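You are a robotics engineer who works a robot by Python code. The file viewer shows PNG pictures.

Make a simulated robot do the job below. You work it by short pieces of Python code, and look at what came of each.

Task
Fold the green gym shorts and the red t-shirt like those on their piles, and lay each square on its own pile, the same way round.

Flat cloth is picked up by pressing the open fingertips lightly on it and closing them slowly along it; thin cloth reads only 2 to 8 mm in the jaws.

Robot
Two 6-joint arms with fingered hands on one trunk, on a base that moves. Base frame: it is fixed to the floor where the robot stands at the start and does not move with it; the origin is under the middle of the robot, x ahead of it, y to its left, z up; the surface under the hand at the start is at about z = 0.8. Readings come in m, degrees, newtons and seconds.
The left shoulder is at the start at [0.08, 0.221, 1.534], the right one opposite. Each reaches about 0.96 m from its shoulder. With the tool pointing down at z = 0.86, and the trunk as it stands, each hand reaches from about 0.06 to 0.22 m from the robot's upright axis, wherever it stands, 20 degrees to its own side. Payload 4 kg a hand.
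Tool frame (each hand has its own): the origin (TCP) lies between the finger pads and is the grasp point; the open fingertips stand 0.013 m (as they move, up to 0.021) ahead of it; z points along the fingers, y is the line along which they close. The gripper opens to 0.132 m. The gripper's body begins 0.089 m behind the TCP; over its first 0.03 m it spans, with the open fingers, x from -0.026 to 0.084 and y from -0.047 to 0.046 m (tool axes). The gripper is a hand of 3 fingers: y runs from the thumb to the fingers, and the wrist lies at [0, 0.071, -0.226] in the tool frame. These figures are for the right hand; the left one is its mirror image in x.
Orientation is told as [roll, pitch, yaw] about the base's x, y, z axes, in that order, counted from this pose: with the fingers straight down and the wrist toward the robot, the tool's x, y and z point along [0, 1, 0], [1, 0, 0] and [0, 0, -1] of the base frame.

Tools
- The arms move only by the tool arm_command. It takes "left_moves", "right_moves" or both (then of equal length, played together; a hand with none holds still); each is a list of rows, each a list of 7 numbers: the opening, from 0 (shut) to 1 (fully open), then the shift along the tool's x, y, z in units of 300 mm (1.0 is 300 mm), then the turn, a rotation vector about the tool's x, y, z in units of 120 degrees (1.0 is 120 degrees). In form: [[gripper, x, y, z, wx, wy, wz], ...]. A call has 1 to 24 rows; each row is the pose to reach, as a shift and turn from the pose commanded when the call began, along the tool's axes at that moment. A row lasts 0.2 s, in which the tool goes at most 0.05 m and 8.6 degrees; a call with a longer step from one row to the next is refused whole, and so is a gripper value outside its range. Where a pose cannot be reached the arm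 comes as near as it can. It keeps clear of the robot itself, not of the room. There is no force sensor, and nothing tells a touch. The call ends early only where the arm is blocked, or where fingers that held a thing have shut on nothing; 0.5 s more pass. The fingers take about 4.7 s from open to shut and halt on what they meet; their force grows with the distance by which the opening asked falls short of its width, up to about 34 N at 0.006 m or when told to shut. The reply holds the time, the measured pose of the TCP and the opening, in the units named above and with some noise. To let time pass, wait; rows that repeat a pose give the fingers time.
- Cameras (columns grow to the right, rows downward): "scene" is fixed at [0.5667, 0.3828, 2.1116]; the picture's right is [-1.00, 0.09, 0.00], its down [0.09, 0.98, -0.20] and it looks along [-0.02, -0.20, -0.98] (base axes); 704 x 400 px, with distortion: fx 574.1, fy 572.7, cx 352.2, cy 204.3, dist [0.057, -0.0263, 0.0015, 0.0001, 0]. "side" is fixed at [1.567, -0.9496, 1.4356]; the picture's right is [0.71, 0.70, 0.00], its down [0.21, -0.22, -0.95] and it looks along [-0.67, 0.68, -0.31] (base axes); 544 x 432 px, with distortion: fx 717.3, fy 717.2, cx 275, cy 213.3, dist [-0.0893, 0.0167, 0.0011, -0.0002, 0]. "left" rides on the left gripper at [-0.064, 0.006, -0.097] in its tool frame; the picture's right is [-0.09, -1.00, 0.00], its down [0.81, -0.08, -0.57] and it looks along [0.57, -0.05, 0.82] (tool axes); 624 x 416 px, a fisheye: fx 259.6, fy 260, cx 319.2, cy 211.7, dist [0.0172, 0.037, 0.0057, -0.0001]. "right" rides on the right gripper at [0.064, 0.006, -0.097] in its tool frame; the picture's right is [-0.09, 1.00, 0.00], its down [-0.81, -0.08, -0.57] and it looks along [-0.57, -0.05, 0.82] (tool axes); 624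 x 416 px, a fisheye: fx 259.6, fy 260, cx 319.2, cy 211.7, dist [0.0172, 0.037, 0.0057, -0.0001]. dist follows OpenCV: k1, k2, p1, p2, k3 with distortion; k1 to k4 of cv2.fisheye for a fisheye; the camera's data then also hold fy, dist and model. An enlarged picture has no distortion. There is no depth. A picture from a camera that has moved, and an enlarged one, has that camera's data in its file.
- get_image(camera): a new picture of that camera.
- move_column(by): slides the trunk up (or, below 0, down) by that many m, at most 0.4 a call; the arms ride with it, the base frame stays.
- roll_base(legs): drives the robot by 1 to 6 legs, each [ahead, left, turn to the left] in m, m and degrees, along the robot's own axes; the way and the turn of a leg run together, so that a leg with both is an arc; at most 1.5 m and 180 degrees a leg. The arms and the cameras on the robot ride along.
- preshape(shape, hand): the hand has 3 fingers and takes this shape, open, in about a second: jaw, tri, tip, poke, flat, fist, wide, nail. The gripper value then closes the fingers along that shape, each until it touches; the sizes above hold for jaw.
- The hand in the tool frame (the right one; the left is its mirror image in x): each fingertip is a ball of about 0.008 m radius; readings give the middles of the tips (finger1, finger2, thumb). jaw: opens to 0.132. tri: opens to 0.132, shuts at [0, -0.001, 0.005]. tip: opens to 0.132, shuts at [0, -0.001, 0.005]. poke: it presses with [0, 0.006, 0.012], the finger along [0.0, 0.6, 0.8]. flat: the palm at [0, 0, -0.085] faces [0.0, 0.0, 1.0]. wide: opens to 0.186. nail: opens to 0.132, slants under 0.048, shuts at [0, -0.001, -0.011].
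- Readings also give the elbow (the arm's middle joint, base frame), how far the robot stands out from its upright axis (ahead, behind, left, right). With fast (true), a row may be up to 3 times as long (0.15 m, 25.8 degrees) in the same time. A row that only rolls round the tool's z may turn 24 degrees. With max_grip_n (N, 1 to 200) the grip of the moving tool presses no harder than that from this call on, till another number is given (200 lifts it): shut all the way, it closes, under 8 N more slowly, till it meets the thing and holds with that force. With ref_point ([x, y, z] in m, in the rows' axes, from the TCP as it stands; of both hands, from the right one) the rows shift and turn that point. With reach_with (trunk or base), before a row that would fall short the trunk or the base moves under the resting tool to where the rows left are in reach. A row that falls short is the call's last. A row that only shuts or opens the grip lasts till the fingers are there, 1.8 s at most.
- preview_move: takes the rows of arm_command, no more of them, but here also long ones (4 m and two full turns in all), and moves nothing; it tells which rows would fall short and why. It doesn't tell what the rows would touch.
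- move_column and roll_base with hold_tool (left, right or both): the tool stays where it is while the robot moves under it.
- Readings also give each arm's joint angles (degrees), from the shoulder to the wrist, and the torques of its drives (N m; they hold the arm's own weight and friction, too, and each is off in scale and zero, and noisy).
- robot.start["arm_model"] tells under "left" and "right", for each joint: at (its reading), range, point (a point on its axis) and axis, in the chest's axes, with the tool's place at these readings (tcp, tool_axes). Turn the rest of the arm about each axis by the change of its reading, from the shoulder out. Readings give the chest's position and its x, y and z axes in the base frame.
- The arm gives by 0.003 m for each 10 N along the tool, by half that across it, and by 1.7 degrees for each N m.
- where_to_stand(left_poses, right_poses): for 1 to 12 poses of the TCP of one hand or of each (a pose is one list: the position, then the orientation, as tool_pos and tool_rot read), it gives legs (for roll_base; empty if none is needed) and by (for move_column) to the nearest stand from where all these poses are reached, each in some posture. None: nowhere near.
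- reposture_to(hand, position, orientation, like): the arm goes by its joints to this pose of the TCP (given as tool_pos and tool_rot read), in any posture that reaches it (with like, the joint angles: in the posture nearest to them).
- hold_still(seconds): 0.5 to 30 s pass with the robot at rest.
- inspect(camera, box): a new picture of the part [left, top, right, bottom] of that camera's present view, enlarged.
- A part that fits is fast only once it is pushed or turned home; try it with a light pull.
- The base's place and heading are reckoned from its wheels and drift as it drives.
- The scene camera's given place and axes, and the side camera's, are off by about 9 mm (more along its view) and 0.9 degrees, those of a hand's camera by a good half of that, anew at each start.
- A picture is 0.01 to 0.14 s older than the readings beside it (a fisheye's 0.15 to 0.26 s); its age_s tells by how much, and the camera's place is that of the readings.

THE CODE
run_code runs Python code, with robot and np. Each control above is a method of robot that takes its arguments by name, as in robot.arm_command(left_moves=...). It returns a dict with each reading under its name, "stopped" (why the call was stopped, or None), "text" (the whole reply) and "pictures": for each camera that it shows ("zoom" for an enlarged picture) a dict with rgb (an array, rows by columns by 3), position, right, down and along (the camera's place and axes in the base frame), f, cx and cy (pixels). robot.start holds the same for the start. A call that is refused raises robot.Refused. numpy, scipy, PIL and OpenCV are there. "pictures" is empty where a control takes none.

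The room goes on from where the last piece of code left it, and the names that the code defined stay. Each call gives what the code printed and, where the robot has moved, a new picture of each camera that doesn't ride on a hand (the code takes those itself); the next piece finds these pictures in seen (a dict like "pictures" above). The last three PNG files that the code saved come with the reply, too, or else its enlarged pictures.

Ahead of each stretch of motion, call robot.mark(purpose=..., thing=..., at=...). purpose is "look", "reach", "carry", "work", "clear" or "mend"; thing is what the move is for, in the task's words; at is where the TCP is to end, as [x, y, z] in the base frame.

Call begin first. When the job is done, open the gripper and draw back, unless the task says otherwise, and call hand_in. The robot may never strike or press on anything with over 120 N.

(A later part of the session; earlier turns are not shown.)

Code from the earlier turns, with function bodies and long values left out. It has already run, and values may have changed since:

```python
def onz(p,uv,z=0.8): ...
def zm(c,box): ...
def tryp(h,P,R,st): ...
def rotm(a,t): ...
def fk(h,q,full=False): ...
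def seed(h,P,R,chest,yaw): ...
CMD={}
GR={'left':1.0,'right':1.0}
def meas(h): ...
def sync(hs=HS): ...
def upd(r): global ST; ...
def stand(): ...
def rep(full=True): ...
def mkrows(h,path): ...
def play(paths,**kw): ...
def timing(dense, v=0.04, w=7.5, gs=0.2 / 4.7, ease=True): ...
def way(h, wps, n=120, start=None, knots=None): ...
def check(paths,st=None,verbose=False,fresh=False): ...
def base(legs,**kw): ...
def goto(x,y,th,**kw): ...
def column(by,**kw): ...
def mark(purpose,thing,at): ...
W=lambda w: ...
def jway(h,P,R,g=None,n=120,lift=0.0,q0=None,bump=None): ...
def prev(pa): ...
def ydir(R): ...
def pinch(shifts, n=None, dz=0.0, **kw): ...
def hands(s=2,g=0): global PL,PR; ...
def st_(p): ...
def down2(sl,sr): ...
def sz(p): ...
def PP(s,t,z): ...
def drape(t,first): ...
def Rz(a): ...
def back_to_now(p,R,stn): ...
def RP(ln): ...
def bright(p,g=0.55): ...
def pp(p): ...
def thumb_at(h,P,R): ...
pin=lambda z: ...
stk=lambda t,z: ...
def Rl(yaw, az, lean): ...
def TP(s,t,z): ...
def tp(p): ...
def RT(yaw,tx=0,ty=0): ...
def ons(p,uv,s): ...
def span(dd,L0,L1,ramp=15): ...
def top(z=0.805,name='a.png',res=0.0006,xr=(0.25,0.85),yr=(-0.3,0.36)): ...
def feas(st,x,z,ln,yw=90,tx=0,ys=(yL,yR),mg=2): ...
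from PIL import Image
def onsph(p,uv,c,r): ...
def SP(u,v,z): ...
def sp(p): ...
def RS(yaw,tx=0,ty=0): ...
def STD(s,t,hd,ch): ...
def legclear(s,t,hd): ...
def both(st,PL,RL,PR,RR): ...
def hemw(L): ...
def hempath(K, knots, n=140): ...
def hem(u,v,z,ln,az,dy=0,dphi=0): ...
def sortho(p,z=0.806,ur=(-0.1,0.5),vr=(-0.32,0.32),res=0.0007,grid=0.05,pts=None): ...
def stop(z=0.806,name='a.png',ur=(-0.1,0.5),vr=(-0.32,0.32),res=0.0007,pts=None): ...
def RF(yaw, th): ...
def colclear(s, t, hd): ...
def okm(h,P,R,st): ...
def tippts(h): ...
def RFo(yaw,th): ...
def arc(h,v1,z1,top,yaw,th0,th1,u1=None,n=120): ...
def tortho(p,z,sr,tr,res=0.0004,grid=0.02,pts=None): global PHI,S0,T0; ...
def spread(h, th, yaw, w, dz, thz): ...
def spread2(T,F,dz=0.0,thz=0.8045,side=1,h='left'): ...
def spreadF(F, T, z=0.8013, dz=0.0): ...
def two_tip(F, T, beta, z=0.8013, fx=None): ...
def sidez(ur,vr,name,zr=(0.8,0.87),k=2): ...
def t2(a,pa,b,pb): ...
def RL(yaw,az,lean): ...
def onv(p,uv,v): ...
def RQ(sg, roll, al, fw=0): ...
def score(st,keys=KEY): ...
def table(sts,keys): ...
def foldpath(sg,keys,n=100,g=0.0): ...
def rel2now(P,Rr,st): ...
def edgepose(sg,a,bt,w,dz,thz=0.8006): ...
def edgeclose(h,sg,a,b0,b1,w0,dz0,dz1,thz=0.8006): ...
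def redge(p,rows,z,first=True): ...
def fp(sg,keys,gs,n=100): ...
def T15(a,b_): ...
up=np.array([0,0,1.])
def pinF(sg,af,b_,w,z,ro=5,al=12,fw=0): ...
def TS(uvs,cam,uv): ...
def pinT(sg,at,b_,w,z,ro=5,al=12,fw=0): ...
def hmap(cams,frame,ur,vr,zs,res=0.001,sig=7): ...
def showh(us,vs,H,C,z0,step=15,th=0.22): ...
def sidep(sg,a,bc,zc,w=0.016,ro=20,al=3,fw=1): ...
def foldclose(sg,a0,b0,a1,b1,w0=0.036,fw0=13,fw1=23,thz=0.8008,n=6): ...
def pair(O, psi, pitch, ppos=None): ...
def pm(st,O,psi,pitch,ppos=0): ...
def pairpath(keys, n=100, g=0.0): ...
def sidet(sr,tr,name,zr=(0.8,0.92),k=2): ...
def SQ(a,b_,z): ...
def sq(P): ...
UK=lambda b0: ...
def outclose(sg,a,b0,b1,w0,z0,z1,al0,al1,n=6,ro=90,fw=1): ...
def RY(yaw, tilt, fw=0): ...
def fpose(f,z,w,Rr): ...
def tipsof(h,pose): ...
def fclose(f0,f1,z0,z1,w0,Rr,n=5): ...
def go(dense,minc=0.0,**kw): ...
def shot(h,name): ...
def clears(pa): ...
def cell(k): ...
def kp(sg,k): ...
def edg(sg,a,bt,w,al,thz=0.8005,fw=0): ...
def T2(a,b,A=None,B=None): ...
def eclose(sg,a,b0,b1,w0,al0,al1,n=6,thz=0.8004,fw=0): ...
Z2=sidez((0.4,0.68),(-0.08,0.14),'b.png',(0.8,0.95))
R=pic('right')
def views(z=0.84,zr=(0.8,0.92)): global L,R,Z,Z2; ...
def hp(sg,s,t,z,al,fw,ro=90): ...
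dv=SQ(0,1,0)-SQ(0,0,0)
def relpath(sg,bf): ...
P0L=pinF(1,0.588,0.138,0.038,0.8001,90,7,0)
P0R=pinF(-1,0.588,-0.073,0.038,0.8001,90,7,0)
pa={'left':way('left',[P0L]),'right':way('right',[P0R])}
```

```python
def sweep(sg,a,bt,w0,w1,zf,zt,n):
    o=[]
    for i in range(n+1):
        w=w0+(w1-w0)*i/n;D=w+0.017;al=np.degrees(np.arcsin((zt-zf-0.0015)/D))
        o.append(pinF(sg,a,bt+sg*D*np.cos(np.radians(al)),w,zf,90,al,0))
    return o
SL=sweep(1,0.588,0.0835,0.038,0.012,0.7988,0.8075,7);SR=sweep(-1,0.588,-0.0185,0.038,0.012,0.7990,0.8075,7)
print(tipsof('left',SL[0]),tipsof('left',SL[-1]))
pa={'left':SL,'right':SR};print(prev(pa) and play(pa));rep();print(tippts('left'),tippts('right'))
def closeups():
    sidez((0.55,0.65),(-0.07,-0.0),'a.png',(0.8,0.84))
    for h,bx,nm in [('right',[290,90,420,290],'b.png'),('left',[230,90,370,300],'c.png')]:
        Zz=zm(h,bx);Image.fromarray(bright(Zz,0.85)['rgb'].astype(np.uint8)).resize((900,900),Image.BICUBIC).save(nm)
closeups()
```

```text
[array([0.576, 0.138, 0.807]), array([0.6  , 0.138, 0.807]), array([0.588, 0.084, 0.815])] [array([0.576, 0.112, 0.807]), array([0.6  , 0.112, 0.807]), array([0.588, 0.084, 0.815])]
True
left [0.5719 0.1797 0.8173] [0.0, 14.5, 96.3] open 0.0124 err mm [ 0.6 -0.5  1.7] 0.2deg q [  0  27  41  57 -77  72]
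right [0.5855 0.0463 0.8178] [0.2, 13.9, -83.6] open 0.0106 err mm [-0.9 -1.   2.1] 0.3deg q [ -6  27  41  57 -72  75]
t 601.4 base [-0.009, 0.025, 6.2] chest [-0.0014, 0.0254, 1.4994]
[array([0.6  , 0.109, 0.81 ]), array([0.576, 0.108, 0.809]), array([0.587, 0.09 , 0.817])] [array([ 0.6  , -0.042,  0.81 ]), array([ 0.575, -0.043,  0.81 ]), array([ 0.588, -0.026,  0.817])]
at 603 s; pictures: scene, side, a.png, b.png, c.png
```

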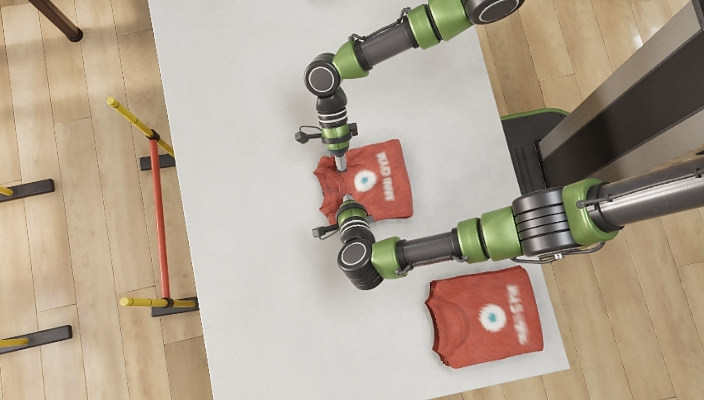

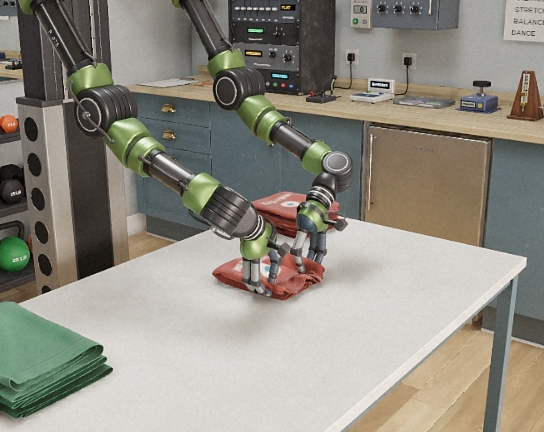

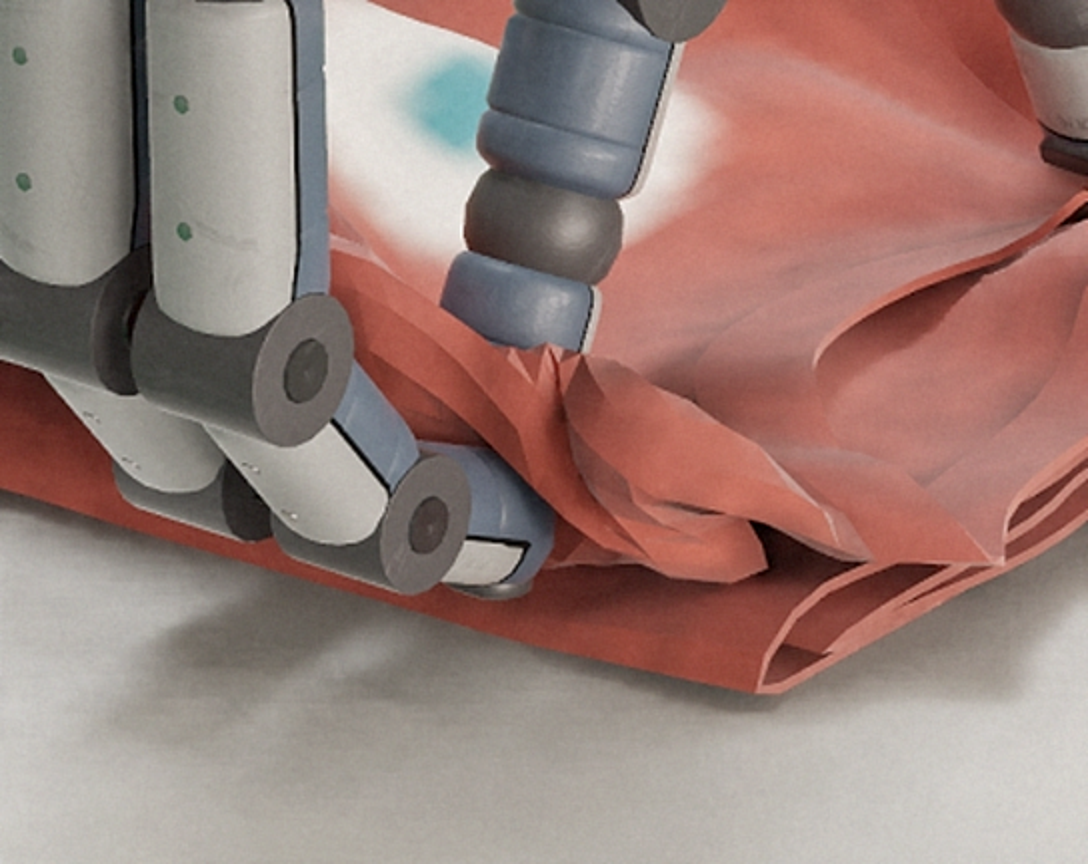

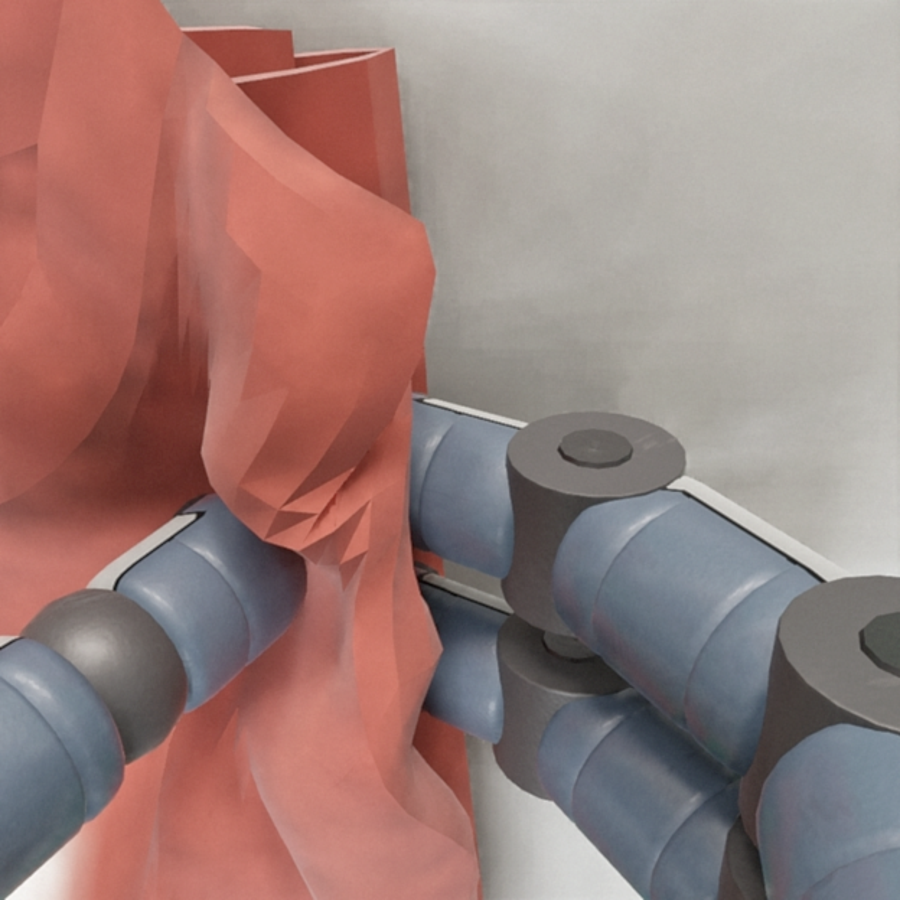

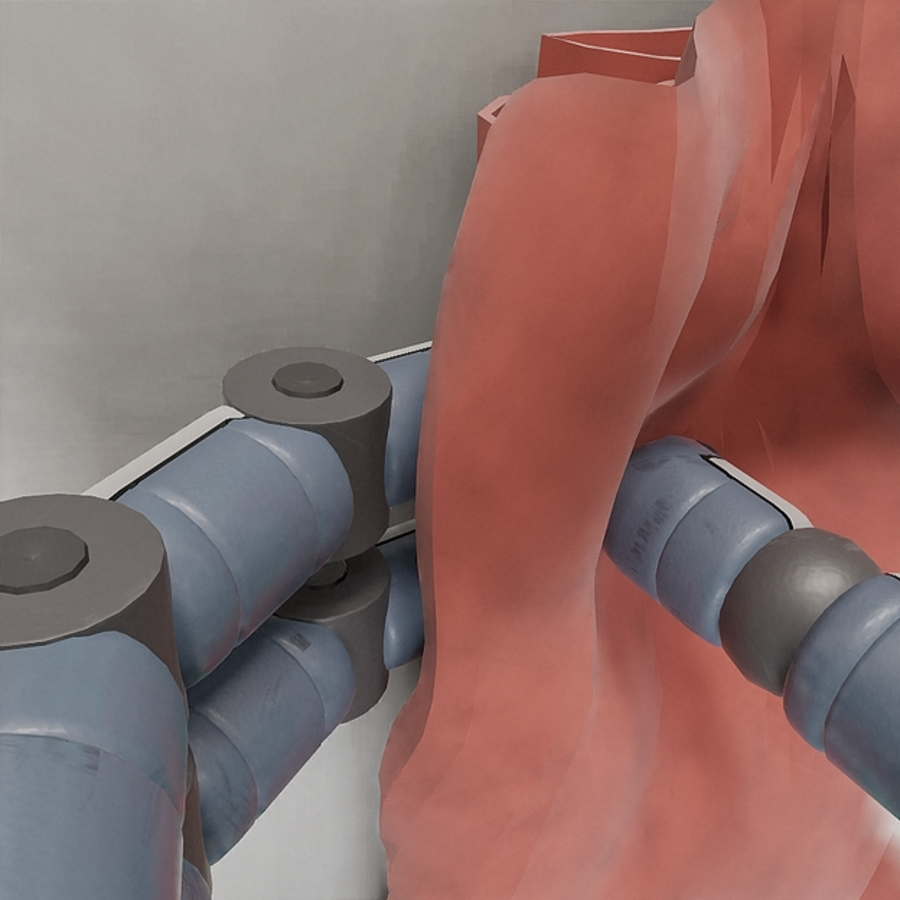

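```python
Zc=sidez((0.42,0.56),(-0.07,-0.02),'a.png',(0.8,0.84))
views0=None
Zd=sidez((0.58,0.66),(0.05,0.135),'b.png',(0.8,0.84))
```

```text
at 607 s; pictures: a.png, b.png
```

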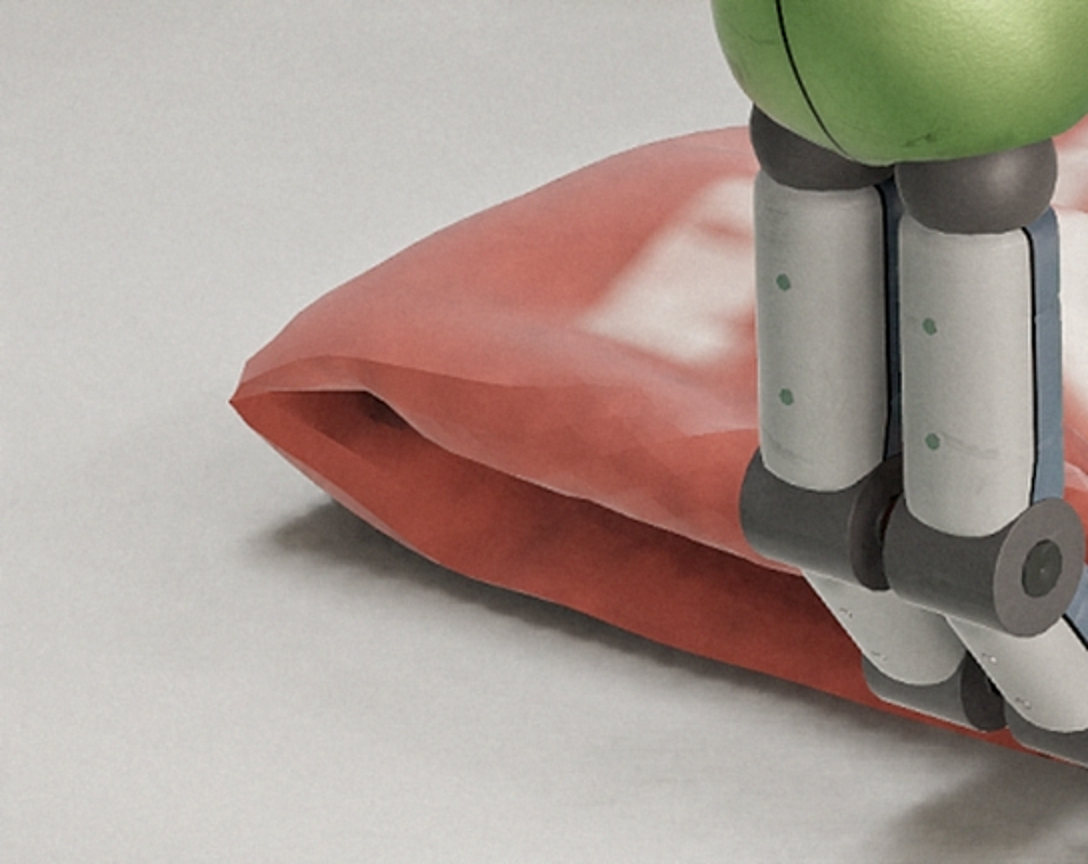

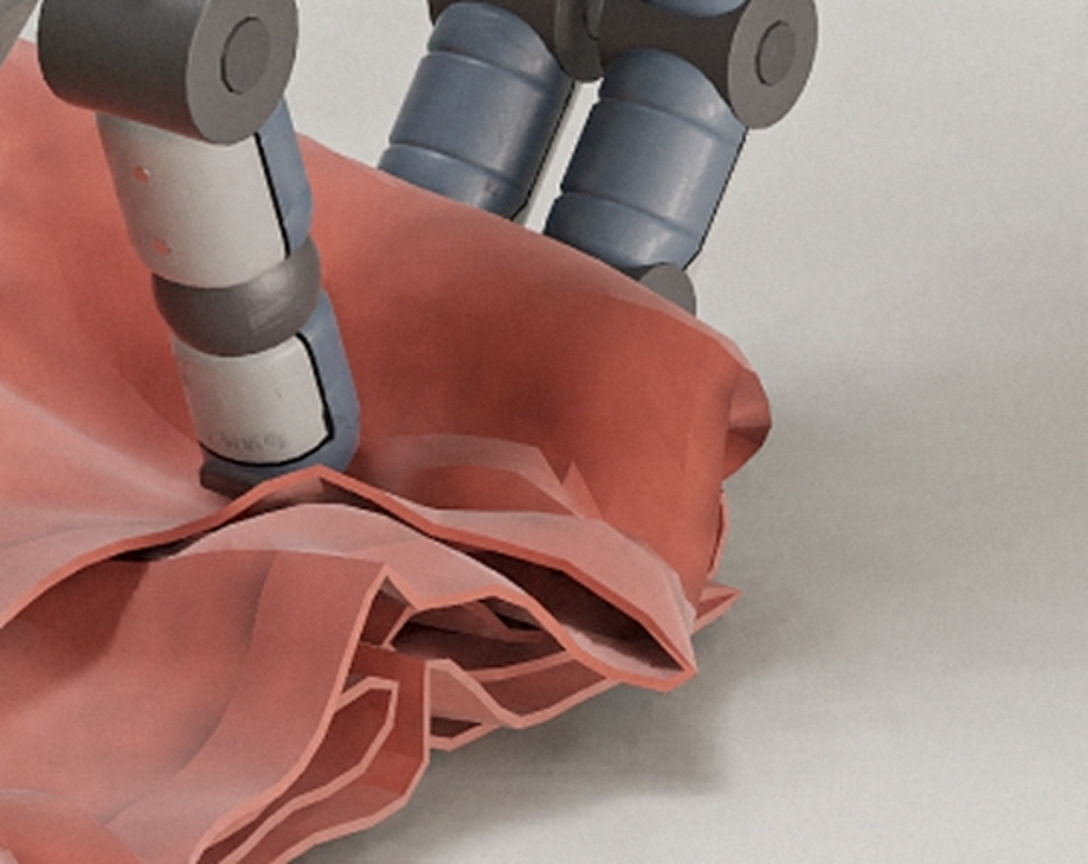

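```python
print([onv(Zc,a,-0.057) for a in [(231,402),(330,500),(430,562),(570,608),(700,657)]])
def fu(sg,a,b,w,al,z=0.8003,fw=0): return pinF(sg,a,b,w,z,90,al,fw)
Q=fu(-1,0.446,-0.072,0.072,30)
print(tipsof('right',Q),tipsof('right',fu(-1,0.58,-0.04,0.072,30)),tipsof('left',(*CMD['left'],W(0.01))))
st=stand()
print([okm('right',*fu(-1,a,-0.04,w,al)[:2],st)[0] for a,w,al in [(0.446,0.072,30),(0.588,0.072,30),(0.588,0.05,26),(0.588,0.02,20)]])
pl,Rl_=CMD['left']
pa={'right':way('right',[fu(-1,0.588,-0.066,0.03,15,0.8005),fu(-1,0.57,-0.082,0.05,24,0.812),fu(-1,0.50,-0.085,0.066,29,0.812),Q],knots=[0,2,3.2,4.8,6.5]),
    'left':way('left',[(pl,None,0),(pl+0.007*dv+0.006*up,None,0),(pl+0.008*dv+0.016*up,None,0)],knots=[0,1.5,4,6.5])}
t=timing(pa,v=0.02);print(np.array(clears(t)))
mark('mend','red t-shirt',Q[0])
print(go(pa,v=0.02));rep();views(0.82,(0.8,0.86))
```

```text
[array([ 0.445, -0.057,  0.817]), array([ 0.462, -0.057,  0.808]), array([ 0.479, -0.057,  0.804]), array([ 0.503, -0.057,  0.803]), array([ 0.525, -0.057,  0.803])]
[array([ 0.458, -0.072,  0.809]), array([ 0.434, -0.072,  0.809]), array([0.446, 0.004, 0.854])] [array([ 0.592, -0.04 ,  0.809]), array([ 0.568, -0.04 ,  0.809]), array([0.58 , 0.036, 0.854])] [array([0.576, 0.111, 0.808]), array([0.6  , 0.111, 0.808]), array([0.588, 0.085, 0.815])]
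[np.float64(35.003174823808166), np.float64(0.7760087397520383), np.float64(7.940331342961674), np.float64(14.594928813333826)]
[0.065 0.068 0.071 0.076 0.08  0.085 0.089 0.094 0.099 0.104 0.112 0.119
 0.126 0.13  0.132]
rows 15 clear 0.065 min elbow/wrist z 0.995 {'right': 'err 0.0001 margin 29 jump 6 minz 0.816', 'left': 'err 0.0000 margin 35 jump 3 minz 0.816'}
True
left [0.5704 0.1879 0.8323] [0.1, 14.4, 96.3] open 0.0086 err mm [ 0.  -0.3  0.7] 0.2deg q [  0  25  47  56 -80  75]
right [0.4451 0.0284 0.836 ] [0.2, 30.0, -83.2] open 0.0708 err mm [-0.5 -0.6  0.9] 0.3deg q [  0   2  73  71 -85  75]
t 611.8 base [-0.009, 0.025, 6.2] chest [-0.0017, 0.0252, 1.4994]
at 612 s; pictures: scene, side, a.png, b.png, c.png
```

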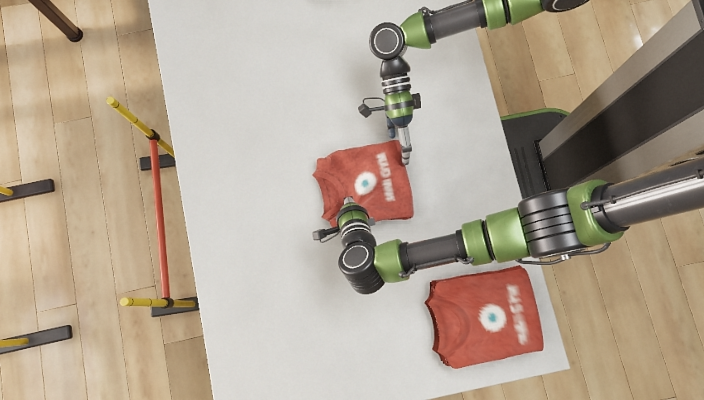

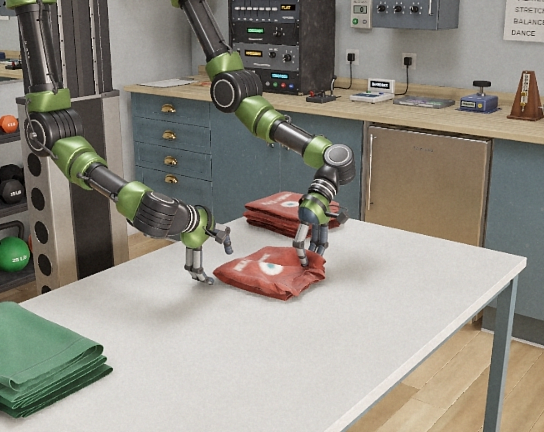

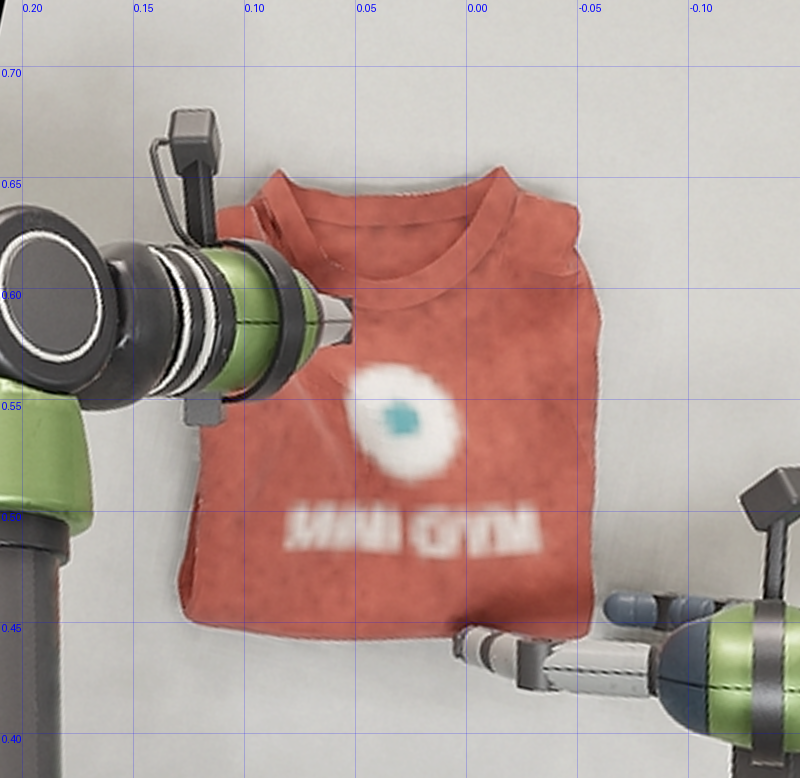

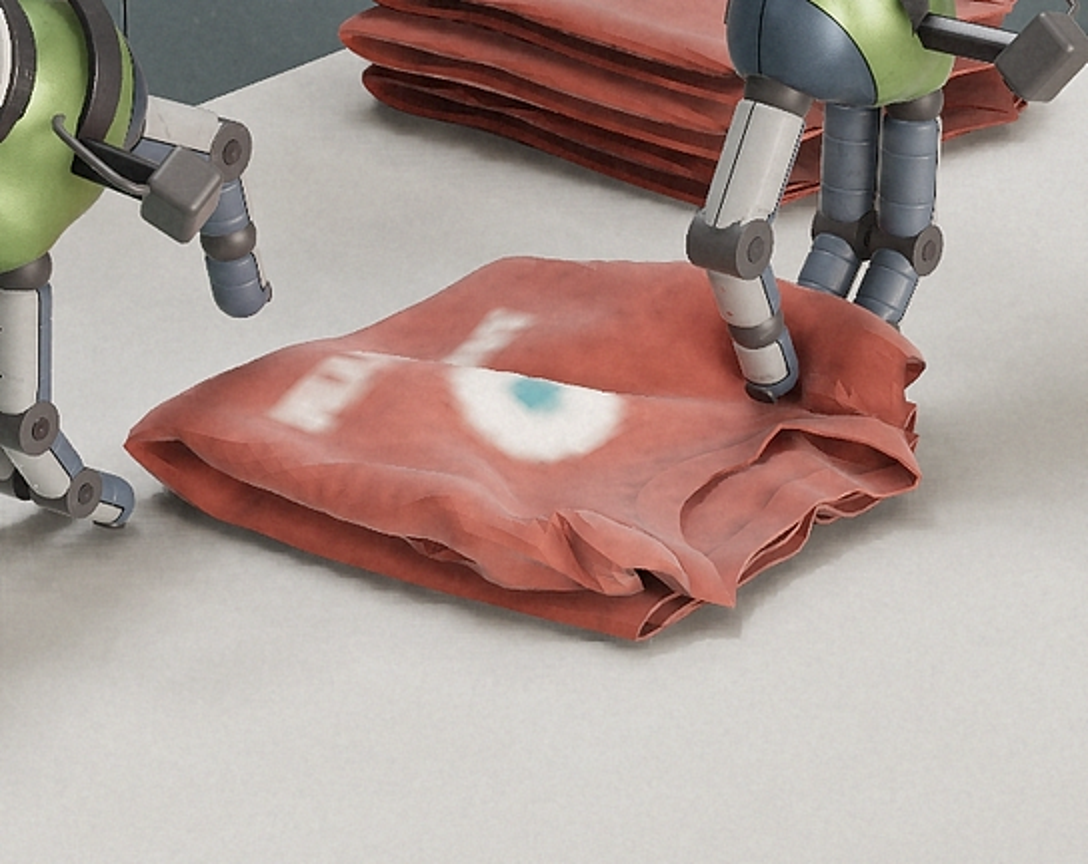

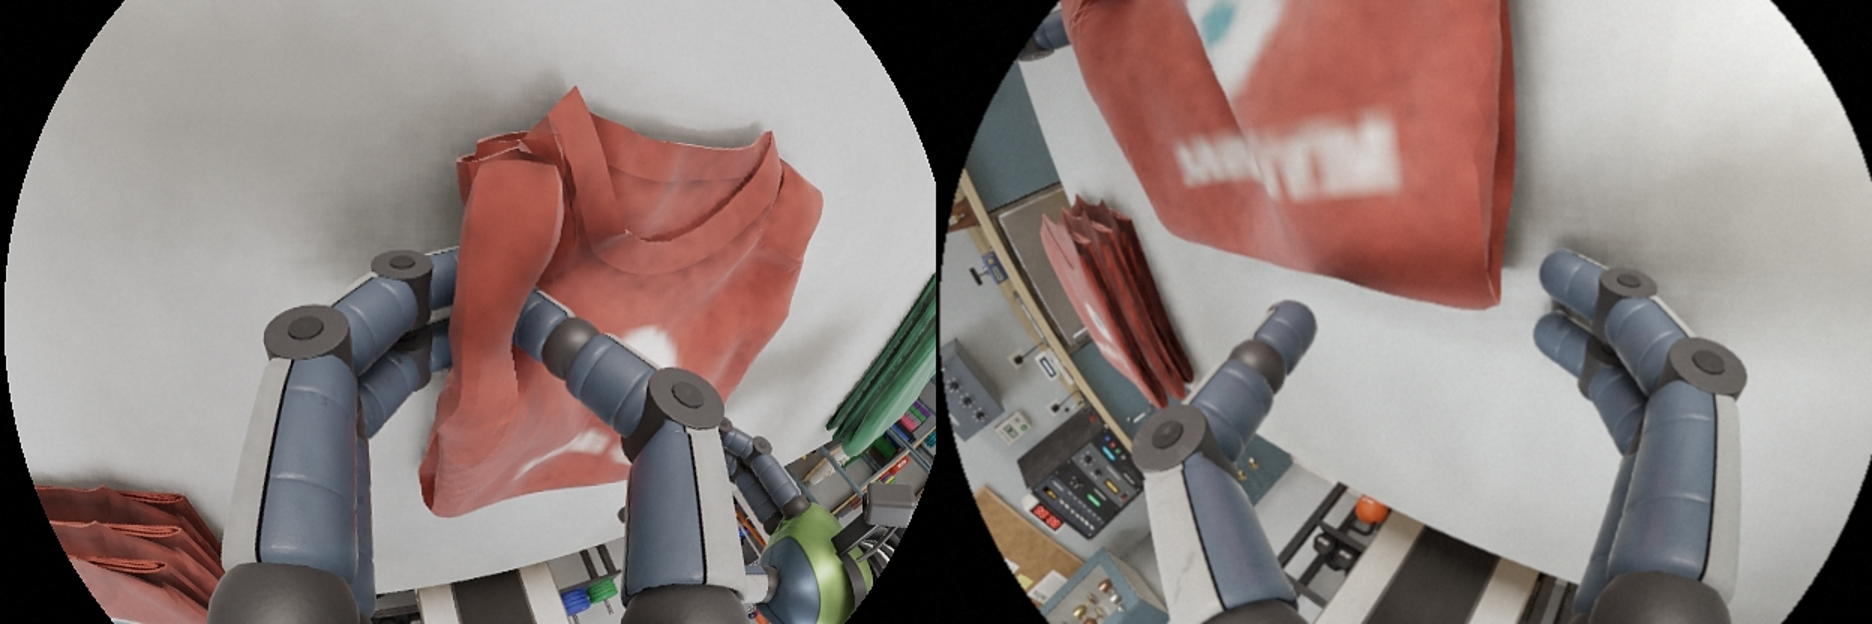

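```python
print([sp(onz(Z2,np.array(a)/2,0.803)) for a in [(230,522),(330,556),(450,592),(560,622),(640,641)]])
print([sp(onz(R,(np.array(a)-[936,0])/1.5,0.803)) for a in [(1505,230),(1513,170),(1516,100),(1514,20)]])
st=stand()
for ch in (1.5,1.46):
    s_=(st[0],st[1],st[2],ch)
    print(ch,[int(okm('right',*fu(-1,a,-0.027,w,al,z,fw)[:2],s_)[0]) for a,w,al,z,fw in [(0.54,0.066,30,0.8003,0),(0.585,0.045,36,0.805,4),(0.585,0.04,42,0.809,8),(0.585,0.04,42,0.809,14),(0.585,0.01,40,0.812,10),(0.585,0.01,40,0.812,16),(0.58,0.01,35,0.812,10)]])
```

```text
[array([ 0.487, -0.051,  0.803]), array([ 0.528, -0.052,  0.803]), array([ 0.574, -0.05 ,  0.803]), array([ 0.614, -0.047,  0.803]), array([ 0.641, -0.044,  0.803])]
[array([ 0.466, -0.051,  0.803]), array([ 0.487, -0.053,  0.803]), array([ 0.508, -0.054,  0.803]), array([ 0.531, -0.054,  0.803])]
1.5 [31, -1, -1, -1, -1, -2, 15]
1.46 [34, 27, 23, 28, 25, 29, 32]
at 612 s; pictures: none, as the robot has not moved
```

```python
r=column(-0.04,hold_tool='both');print(r.get('stopped'));GR['left']=0.0
mark('reach','red t-shirt',SQ(0.585,-0.02,0.83))
pa={'right':way('right',[fu(-1,0.433,-0.056,0.07,30,0.8004),fu(-1,0.436,-0.038,0.068,30,0.8002),fu(-1,0.462,-0.035,0.067,30,0.8002),fu(-1,0.515,-0.035,0.066,30,0.8002)],knots=[0,1,2,3.3,6])}
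print(go(pa,v=0.011));rep();views(0.82,(0.8,0.86));sidez((0.44,0.58),(-0.08,-0.02),'a.png',(0.8,0.85))
```

```text
None
rows 13 clear 0.060 min elbow/wrist z 0.994 {'right': 'err 0.0002 margin 28 jump 2 minz 0.833'}
True
left [0.5701 0.1881 0.8326] [0.1, 14.5, 96.3] open 0.0086 err mm [-0.2  0.  -0.4] 0.1deg q [  0  22  58  55 -85  82]
right [0.5105 0.0704 0.8336] [0.1, 29.9, -83.7] open 0.066 err mm [ 0.3 -0.6  0.1] 0.3deg q [ -5  11  67  71 -82  80]
t 616.1 base [-0.009, 0.025, 6.2] chest [-0.0019, 0.0253, 1.4614]
at 617 s; pictures: scene, side, b.png, c.png, a.png
```

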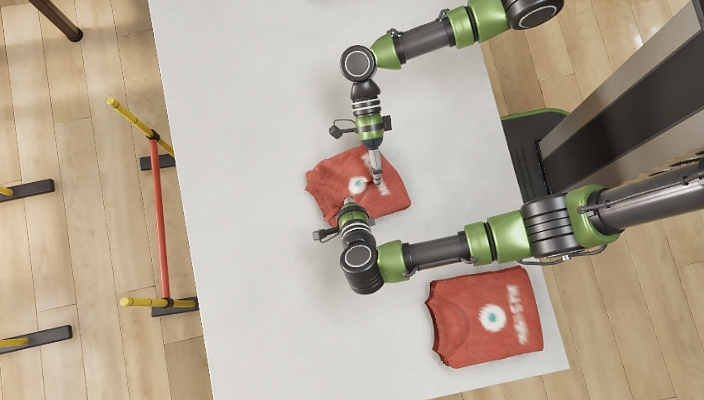

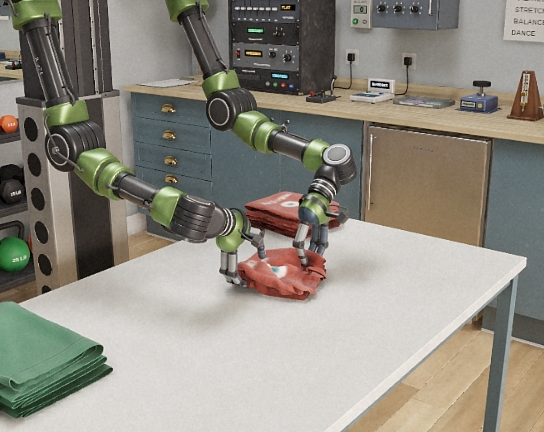

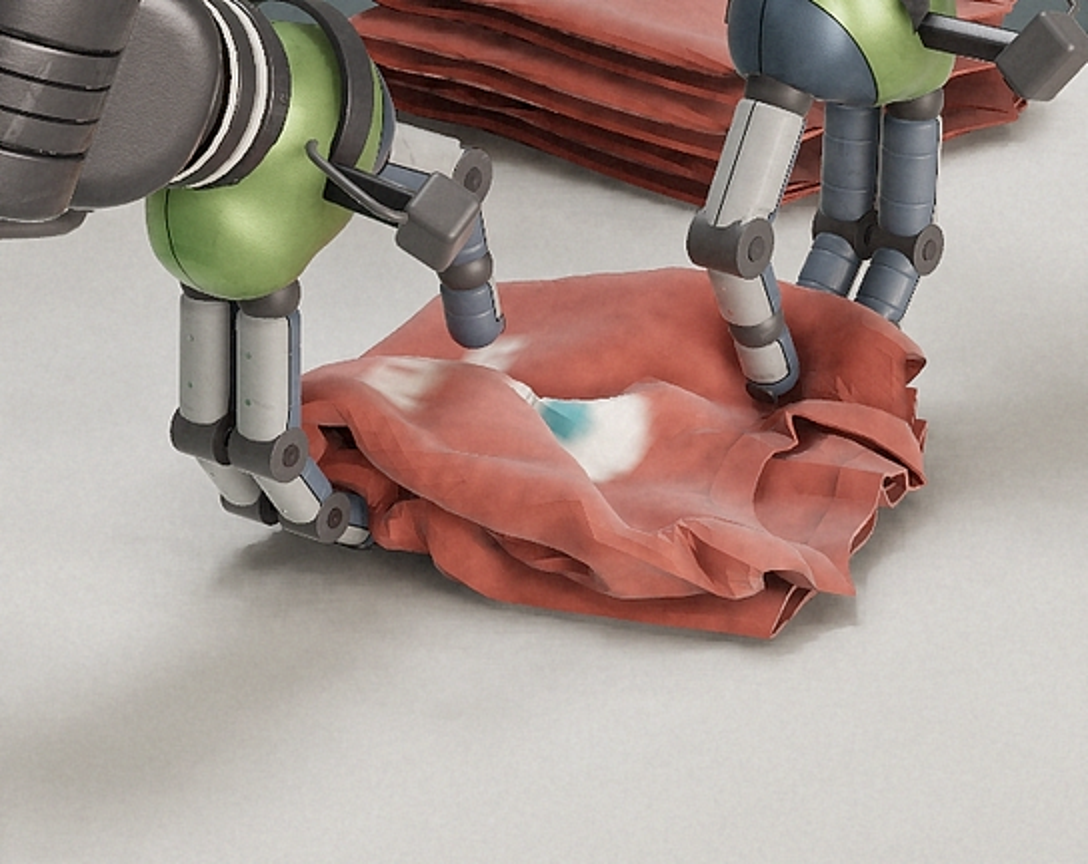

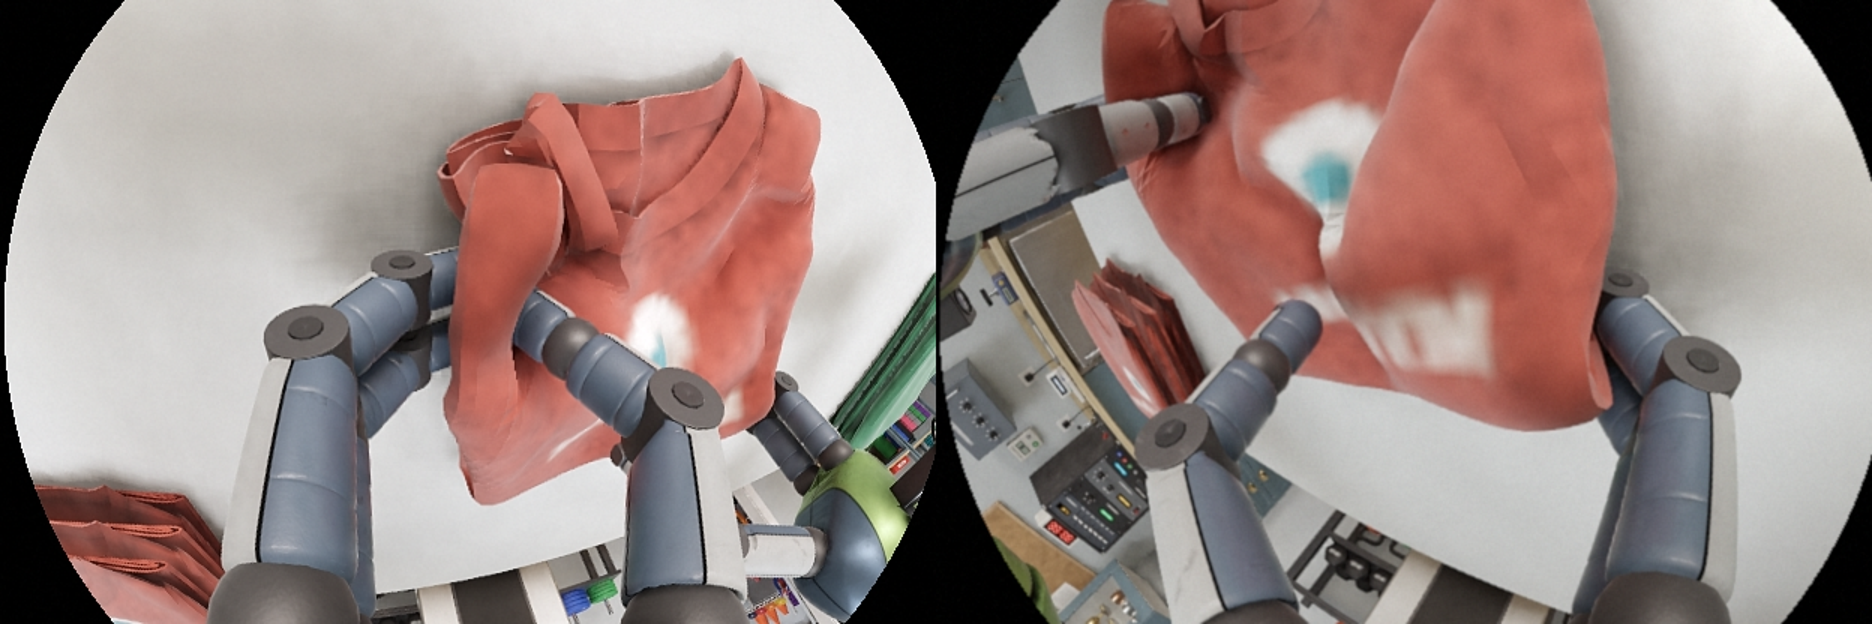

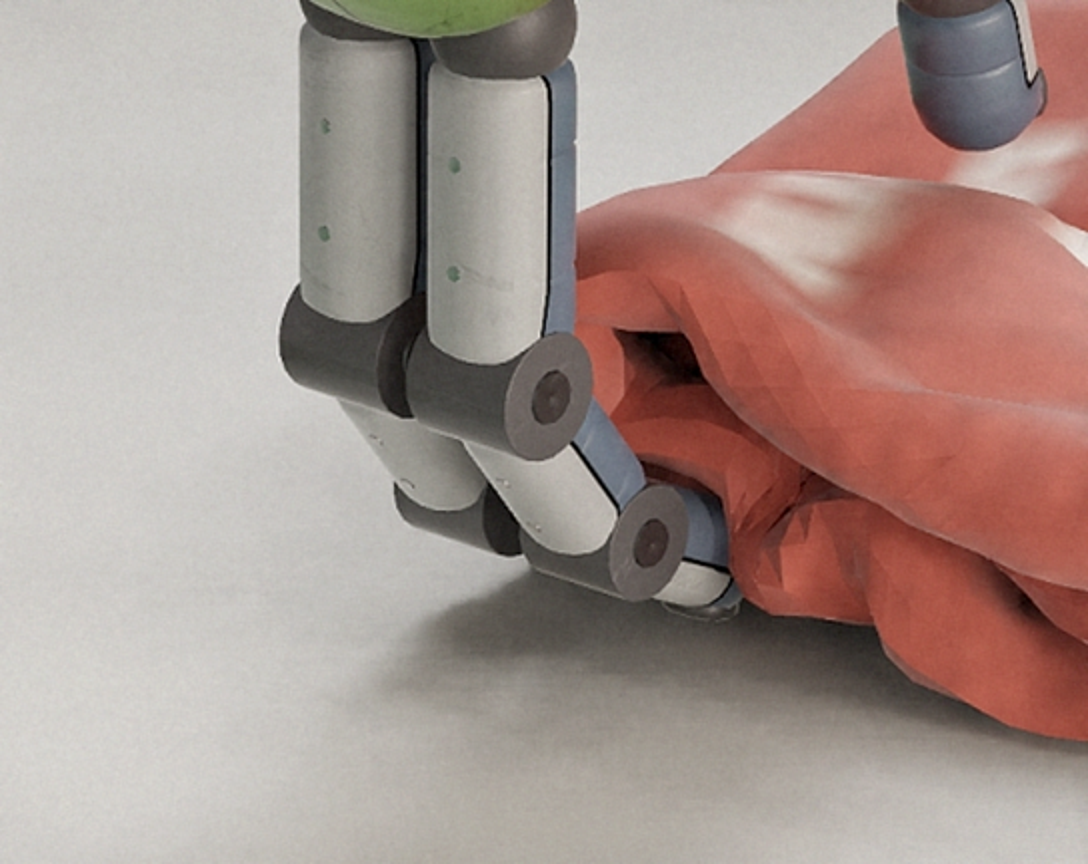

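```python
mark('mend','red t-shirt',SQ(0.445,0.0,0.84))
pa={'right':way('right',[fu(-1,0.495,-0.035,0.066,30,0.805),fu(-1,0.452,-0.037,0.066,30,0.804)],knots=[0,1,3])}
print(go(pa,v=0.011));rep();views(0.82,(0.8,0.86))
```

```text
rows 8 clear 0.062 min elbow/wrist z 0.995 {'right': 'err 0.0002 margin 33 jump 3 minz 0.835'}
True
left [0.5702 0.1881 0.8325] [0.1, 14.5, 96.3] open 0.0086 err mm [-0.1  0.  -0.5] 0.1deg q [  0  22  58  55 -85  82]
right [0.4482 0.062  0.8368] [0.1, 30.0, -83.7] open 0.0668 err mm [ 0.3  0.1 -0.5] 0.3deg q [ -5   0  81  71 -82  83]
t 619.2 base [-0.009, 0.025, 6.2] chest [-0.002, 0.0253, 1.4614]
at 619 s; pictures: scene, side, a.png, b.png, c.png
```

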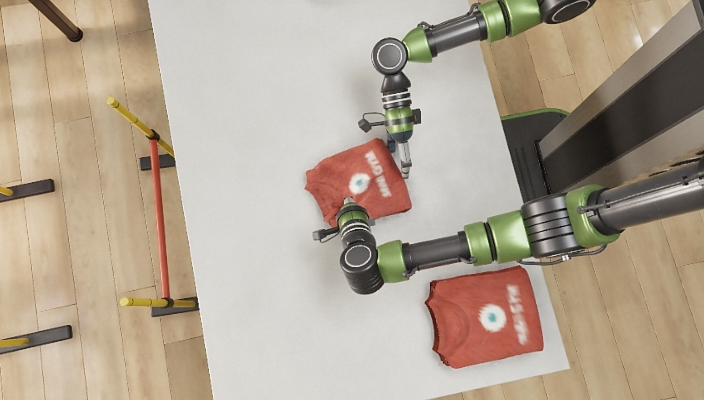

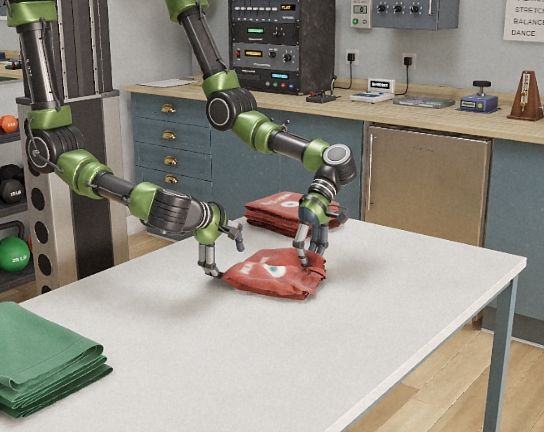

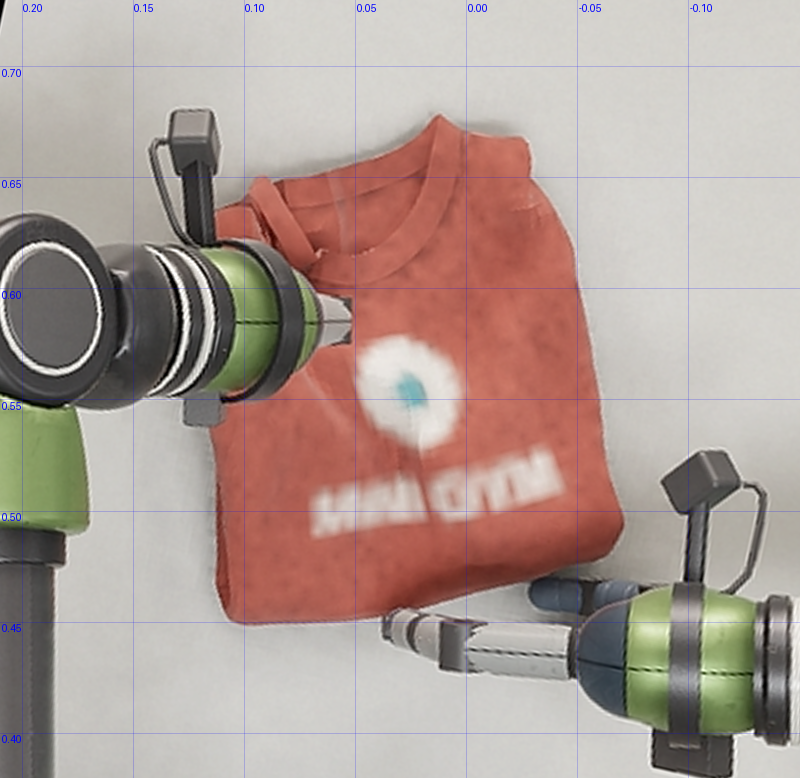

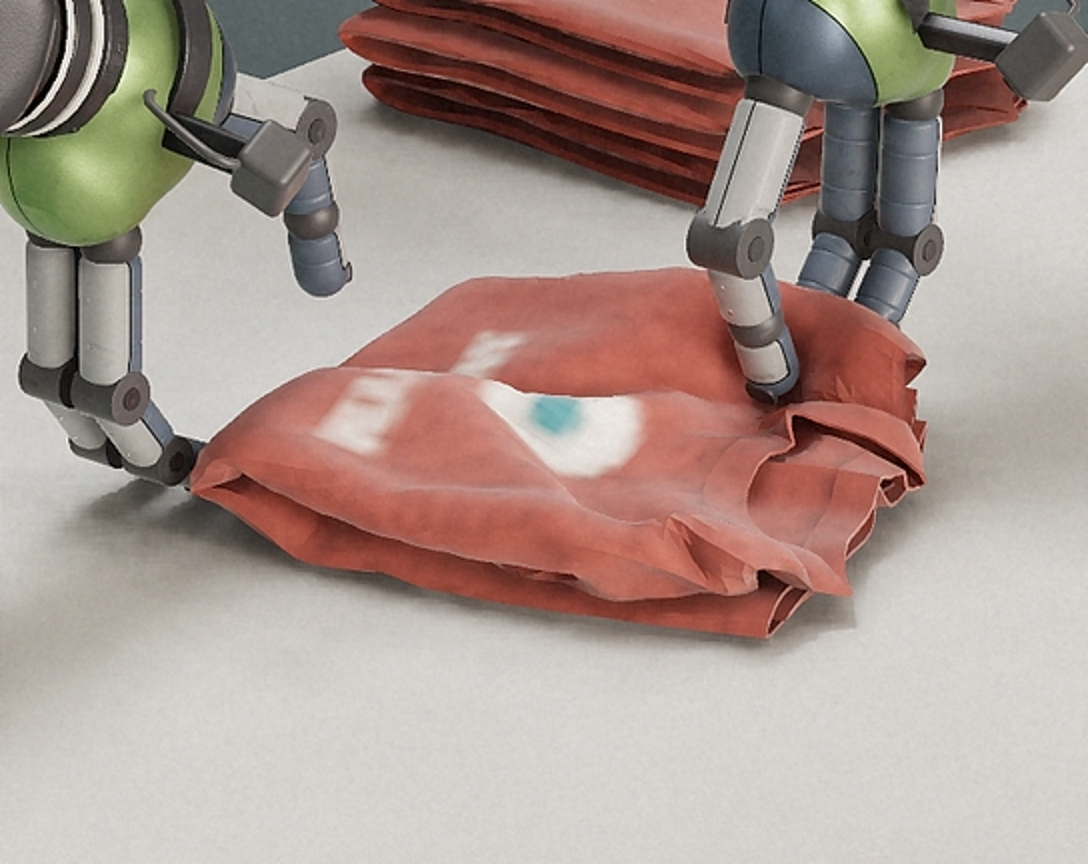

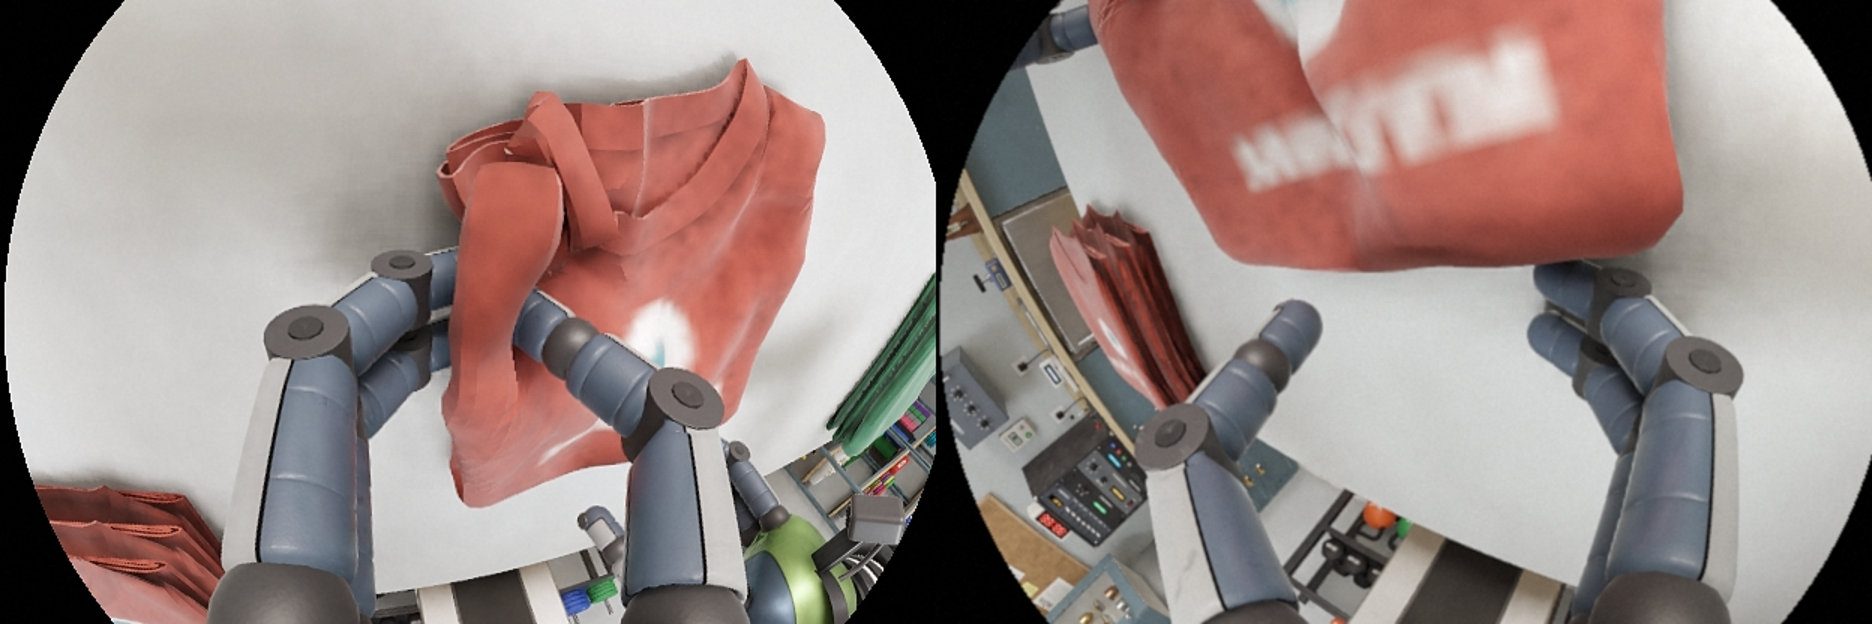

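```python
print([sp(onz(Z2,np.array(a)/2,0.803)) for a in [(300,561),(410,583),(560,612),(660,625),(768,638)]])
H=pinF(-1,0.621,-0.046,0.04,0.848,77,10,0)
mark('reach','red t-shirt',SQ(0.615,-0.008,0.816))
pa={'right':way('right',[fu(-1,0.442,-0.05,0.064,29,0.818),fu(-1,0.46,-0.075,0.058,24,0.855),pinF(-1,0.55,-0.068,0.048,0.862,82,16,0),H],knots=[0,1,2.3,4,6])}
t=timing(pa,v=0.028);print(np.array(clears(t)))
print(go(pa,v=0.028));rep();views(0.82,(0.8,0.86))
```

```text
[array([ 0.523, -0.061,  0.803]), array([ 0.561, -0.053,  0.803]), array([ 0.609, -0.042,  0.803]), array([ 0.639, -0.031,  0.803]), array([ 0.669, -0.019,  0.803])]
[0.116 0.128 0.132 0.118 0.103 0.091 0.081 0.072 0.066 0.063]
rows 10 clear 0.063 min elbow/wrist z 1.006 {'right': 'err 0.0002 margin 23 jump 8 minz 0.844'}
True
left [0.5704 0.1883 0.8324] [0.1, 14.5, 96.3] open 0.0086 err mm [ 0.1  0.2 -0.6] 0.1deg q [  0  22  59  55 -85  82]
right [0.6119 0.0642 0.8654] [2.2, 9.9, -70.7] open 0.039 err mm [ 0.6 -0.3 -0.8] 0.4deg q [ -9  30  52  50 -87  80]
t 621.8 base [-0.009, 0.0251, 6.2] chest [-0.0006, 0.0257, 1.4614]
at 622 s; pictures: scene, side, a.png, b.png, c.png
```

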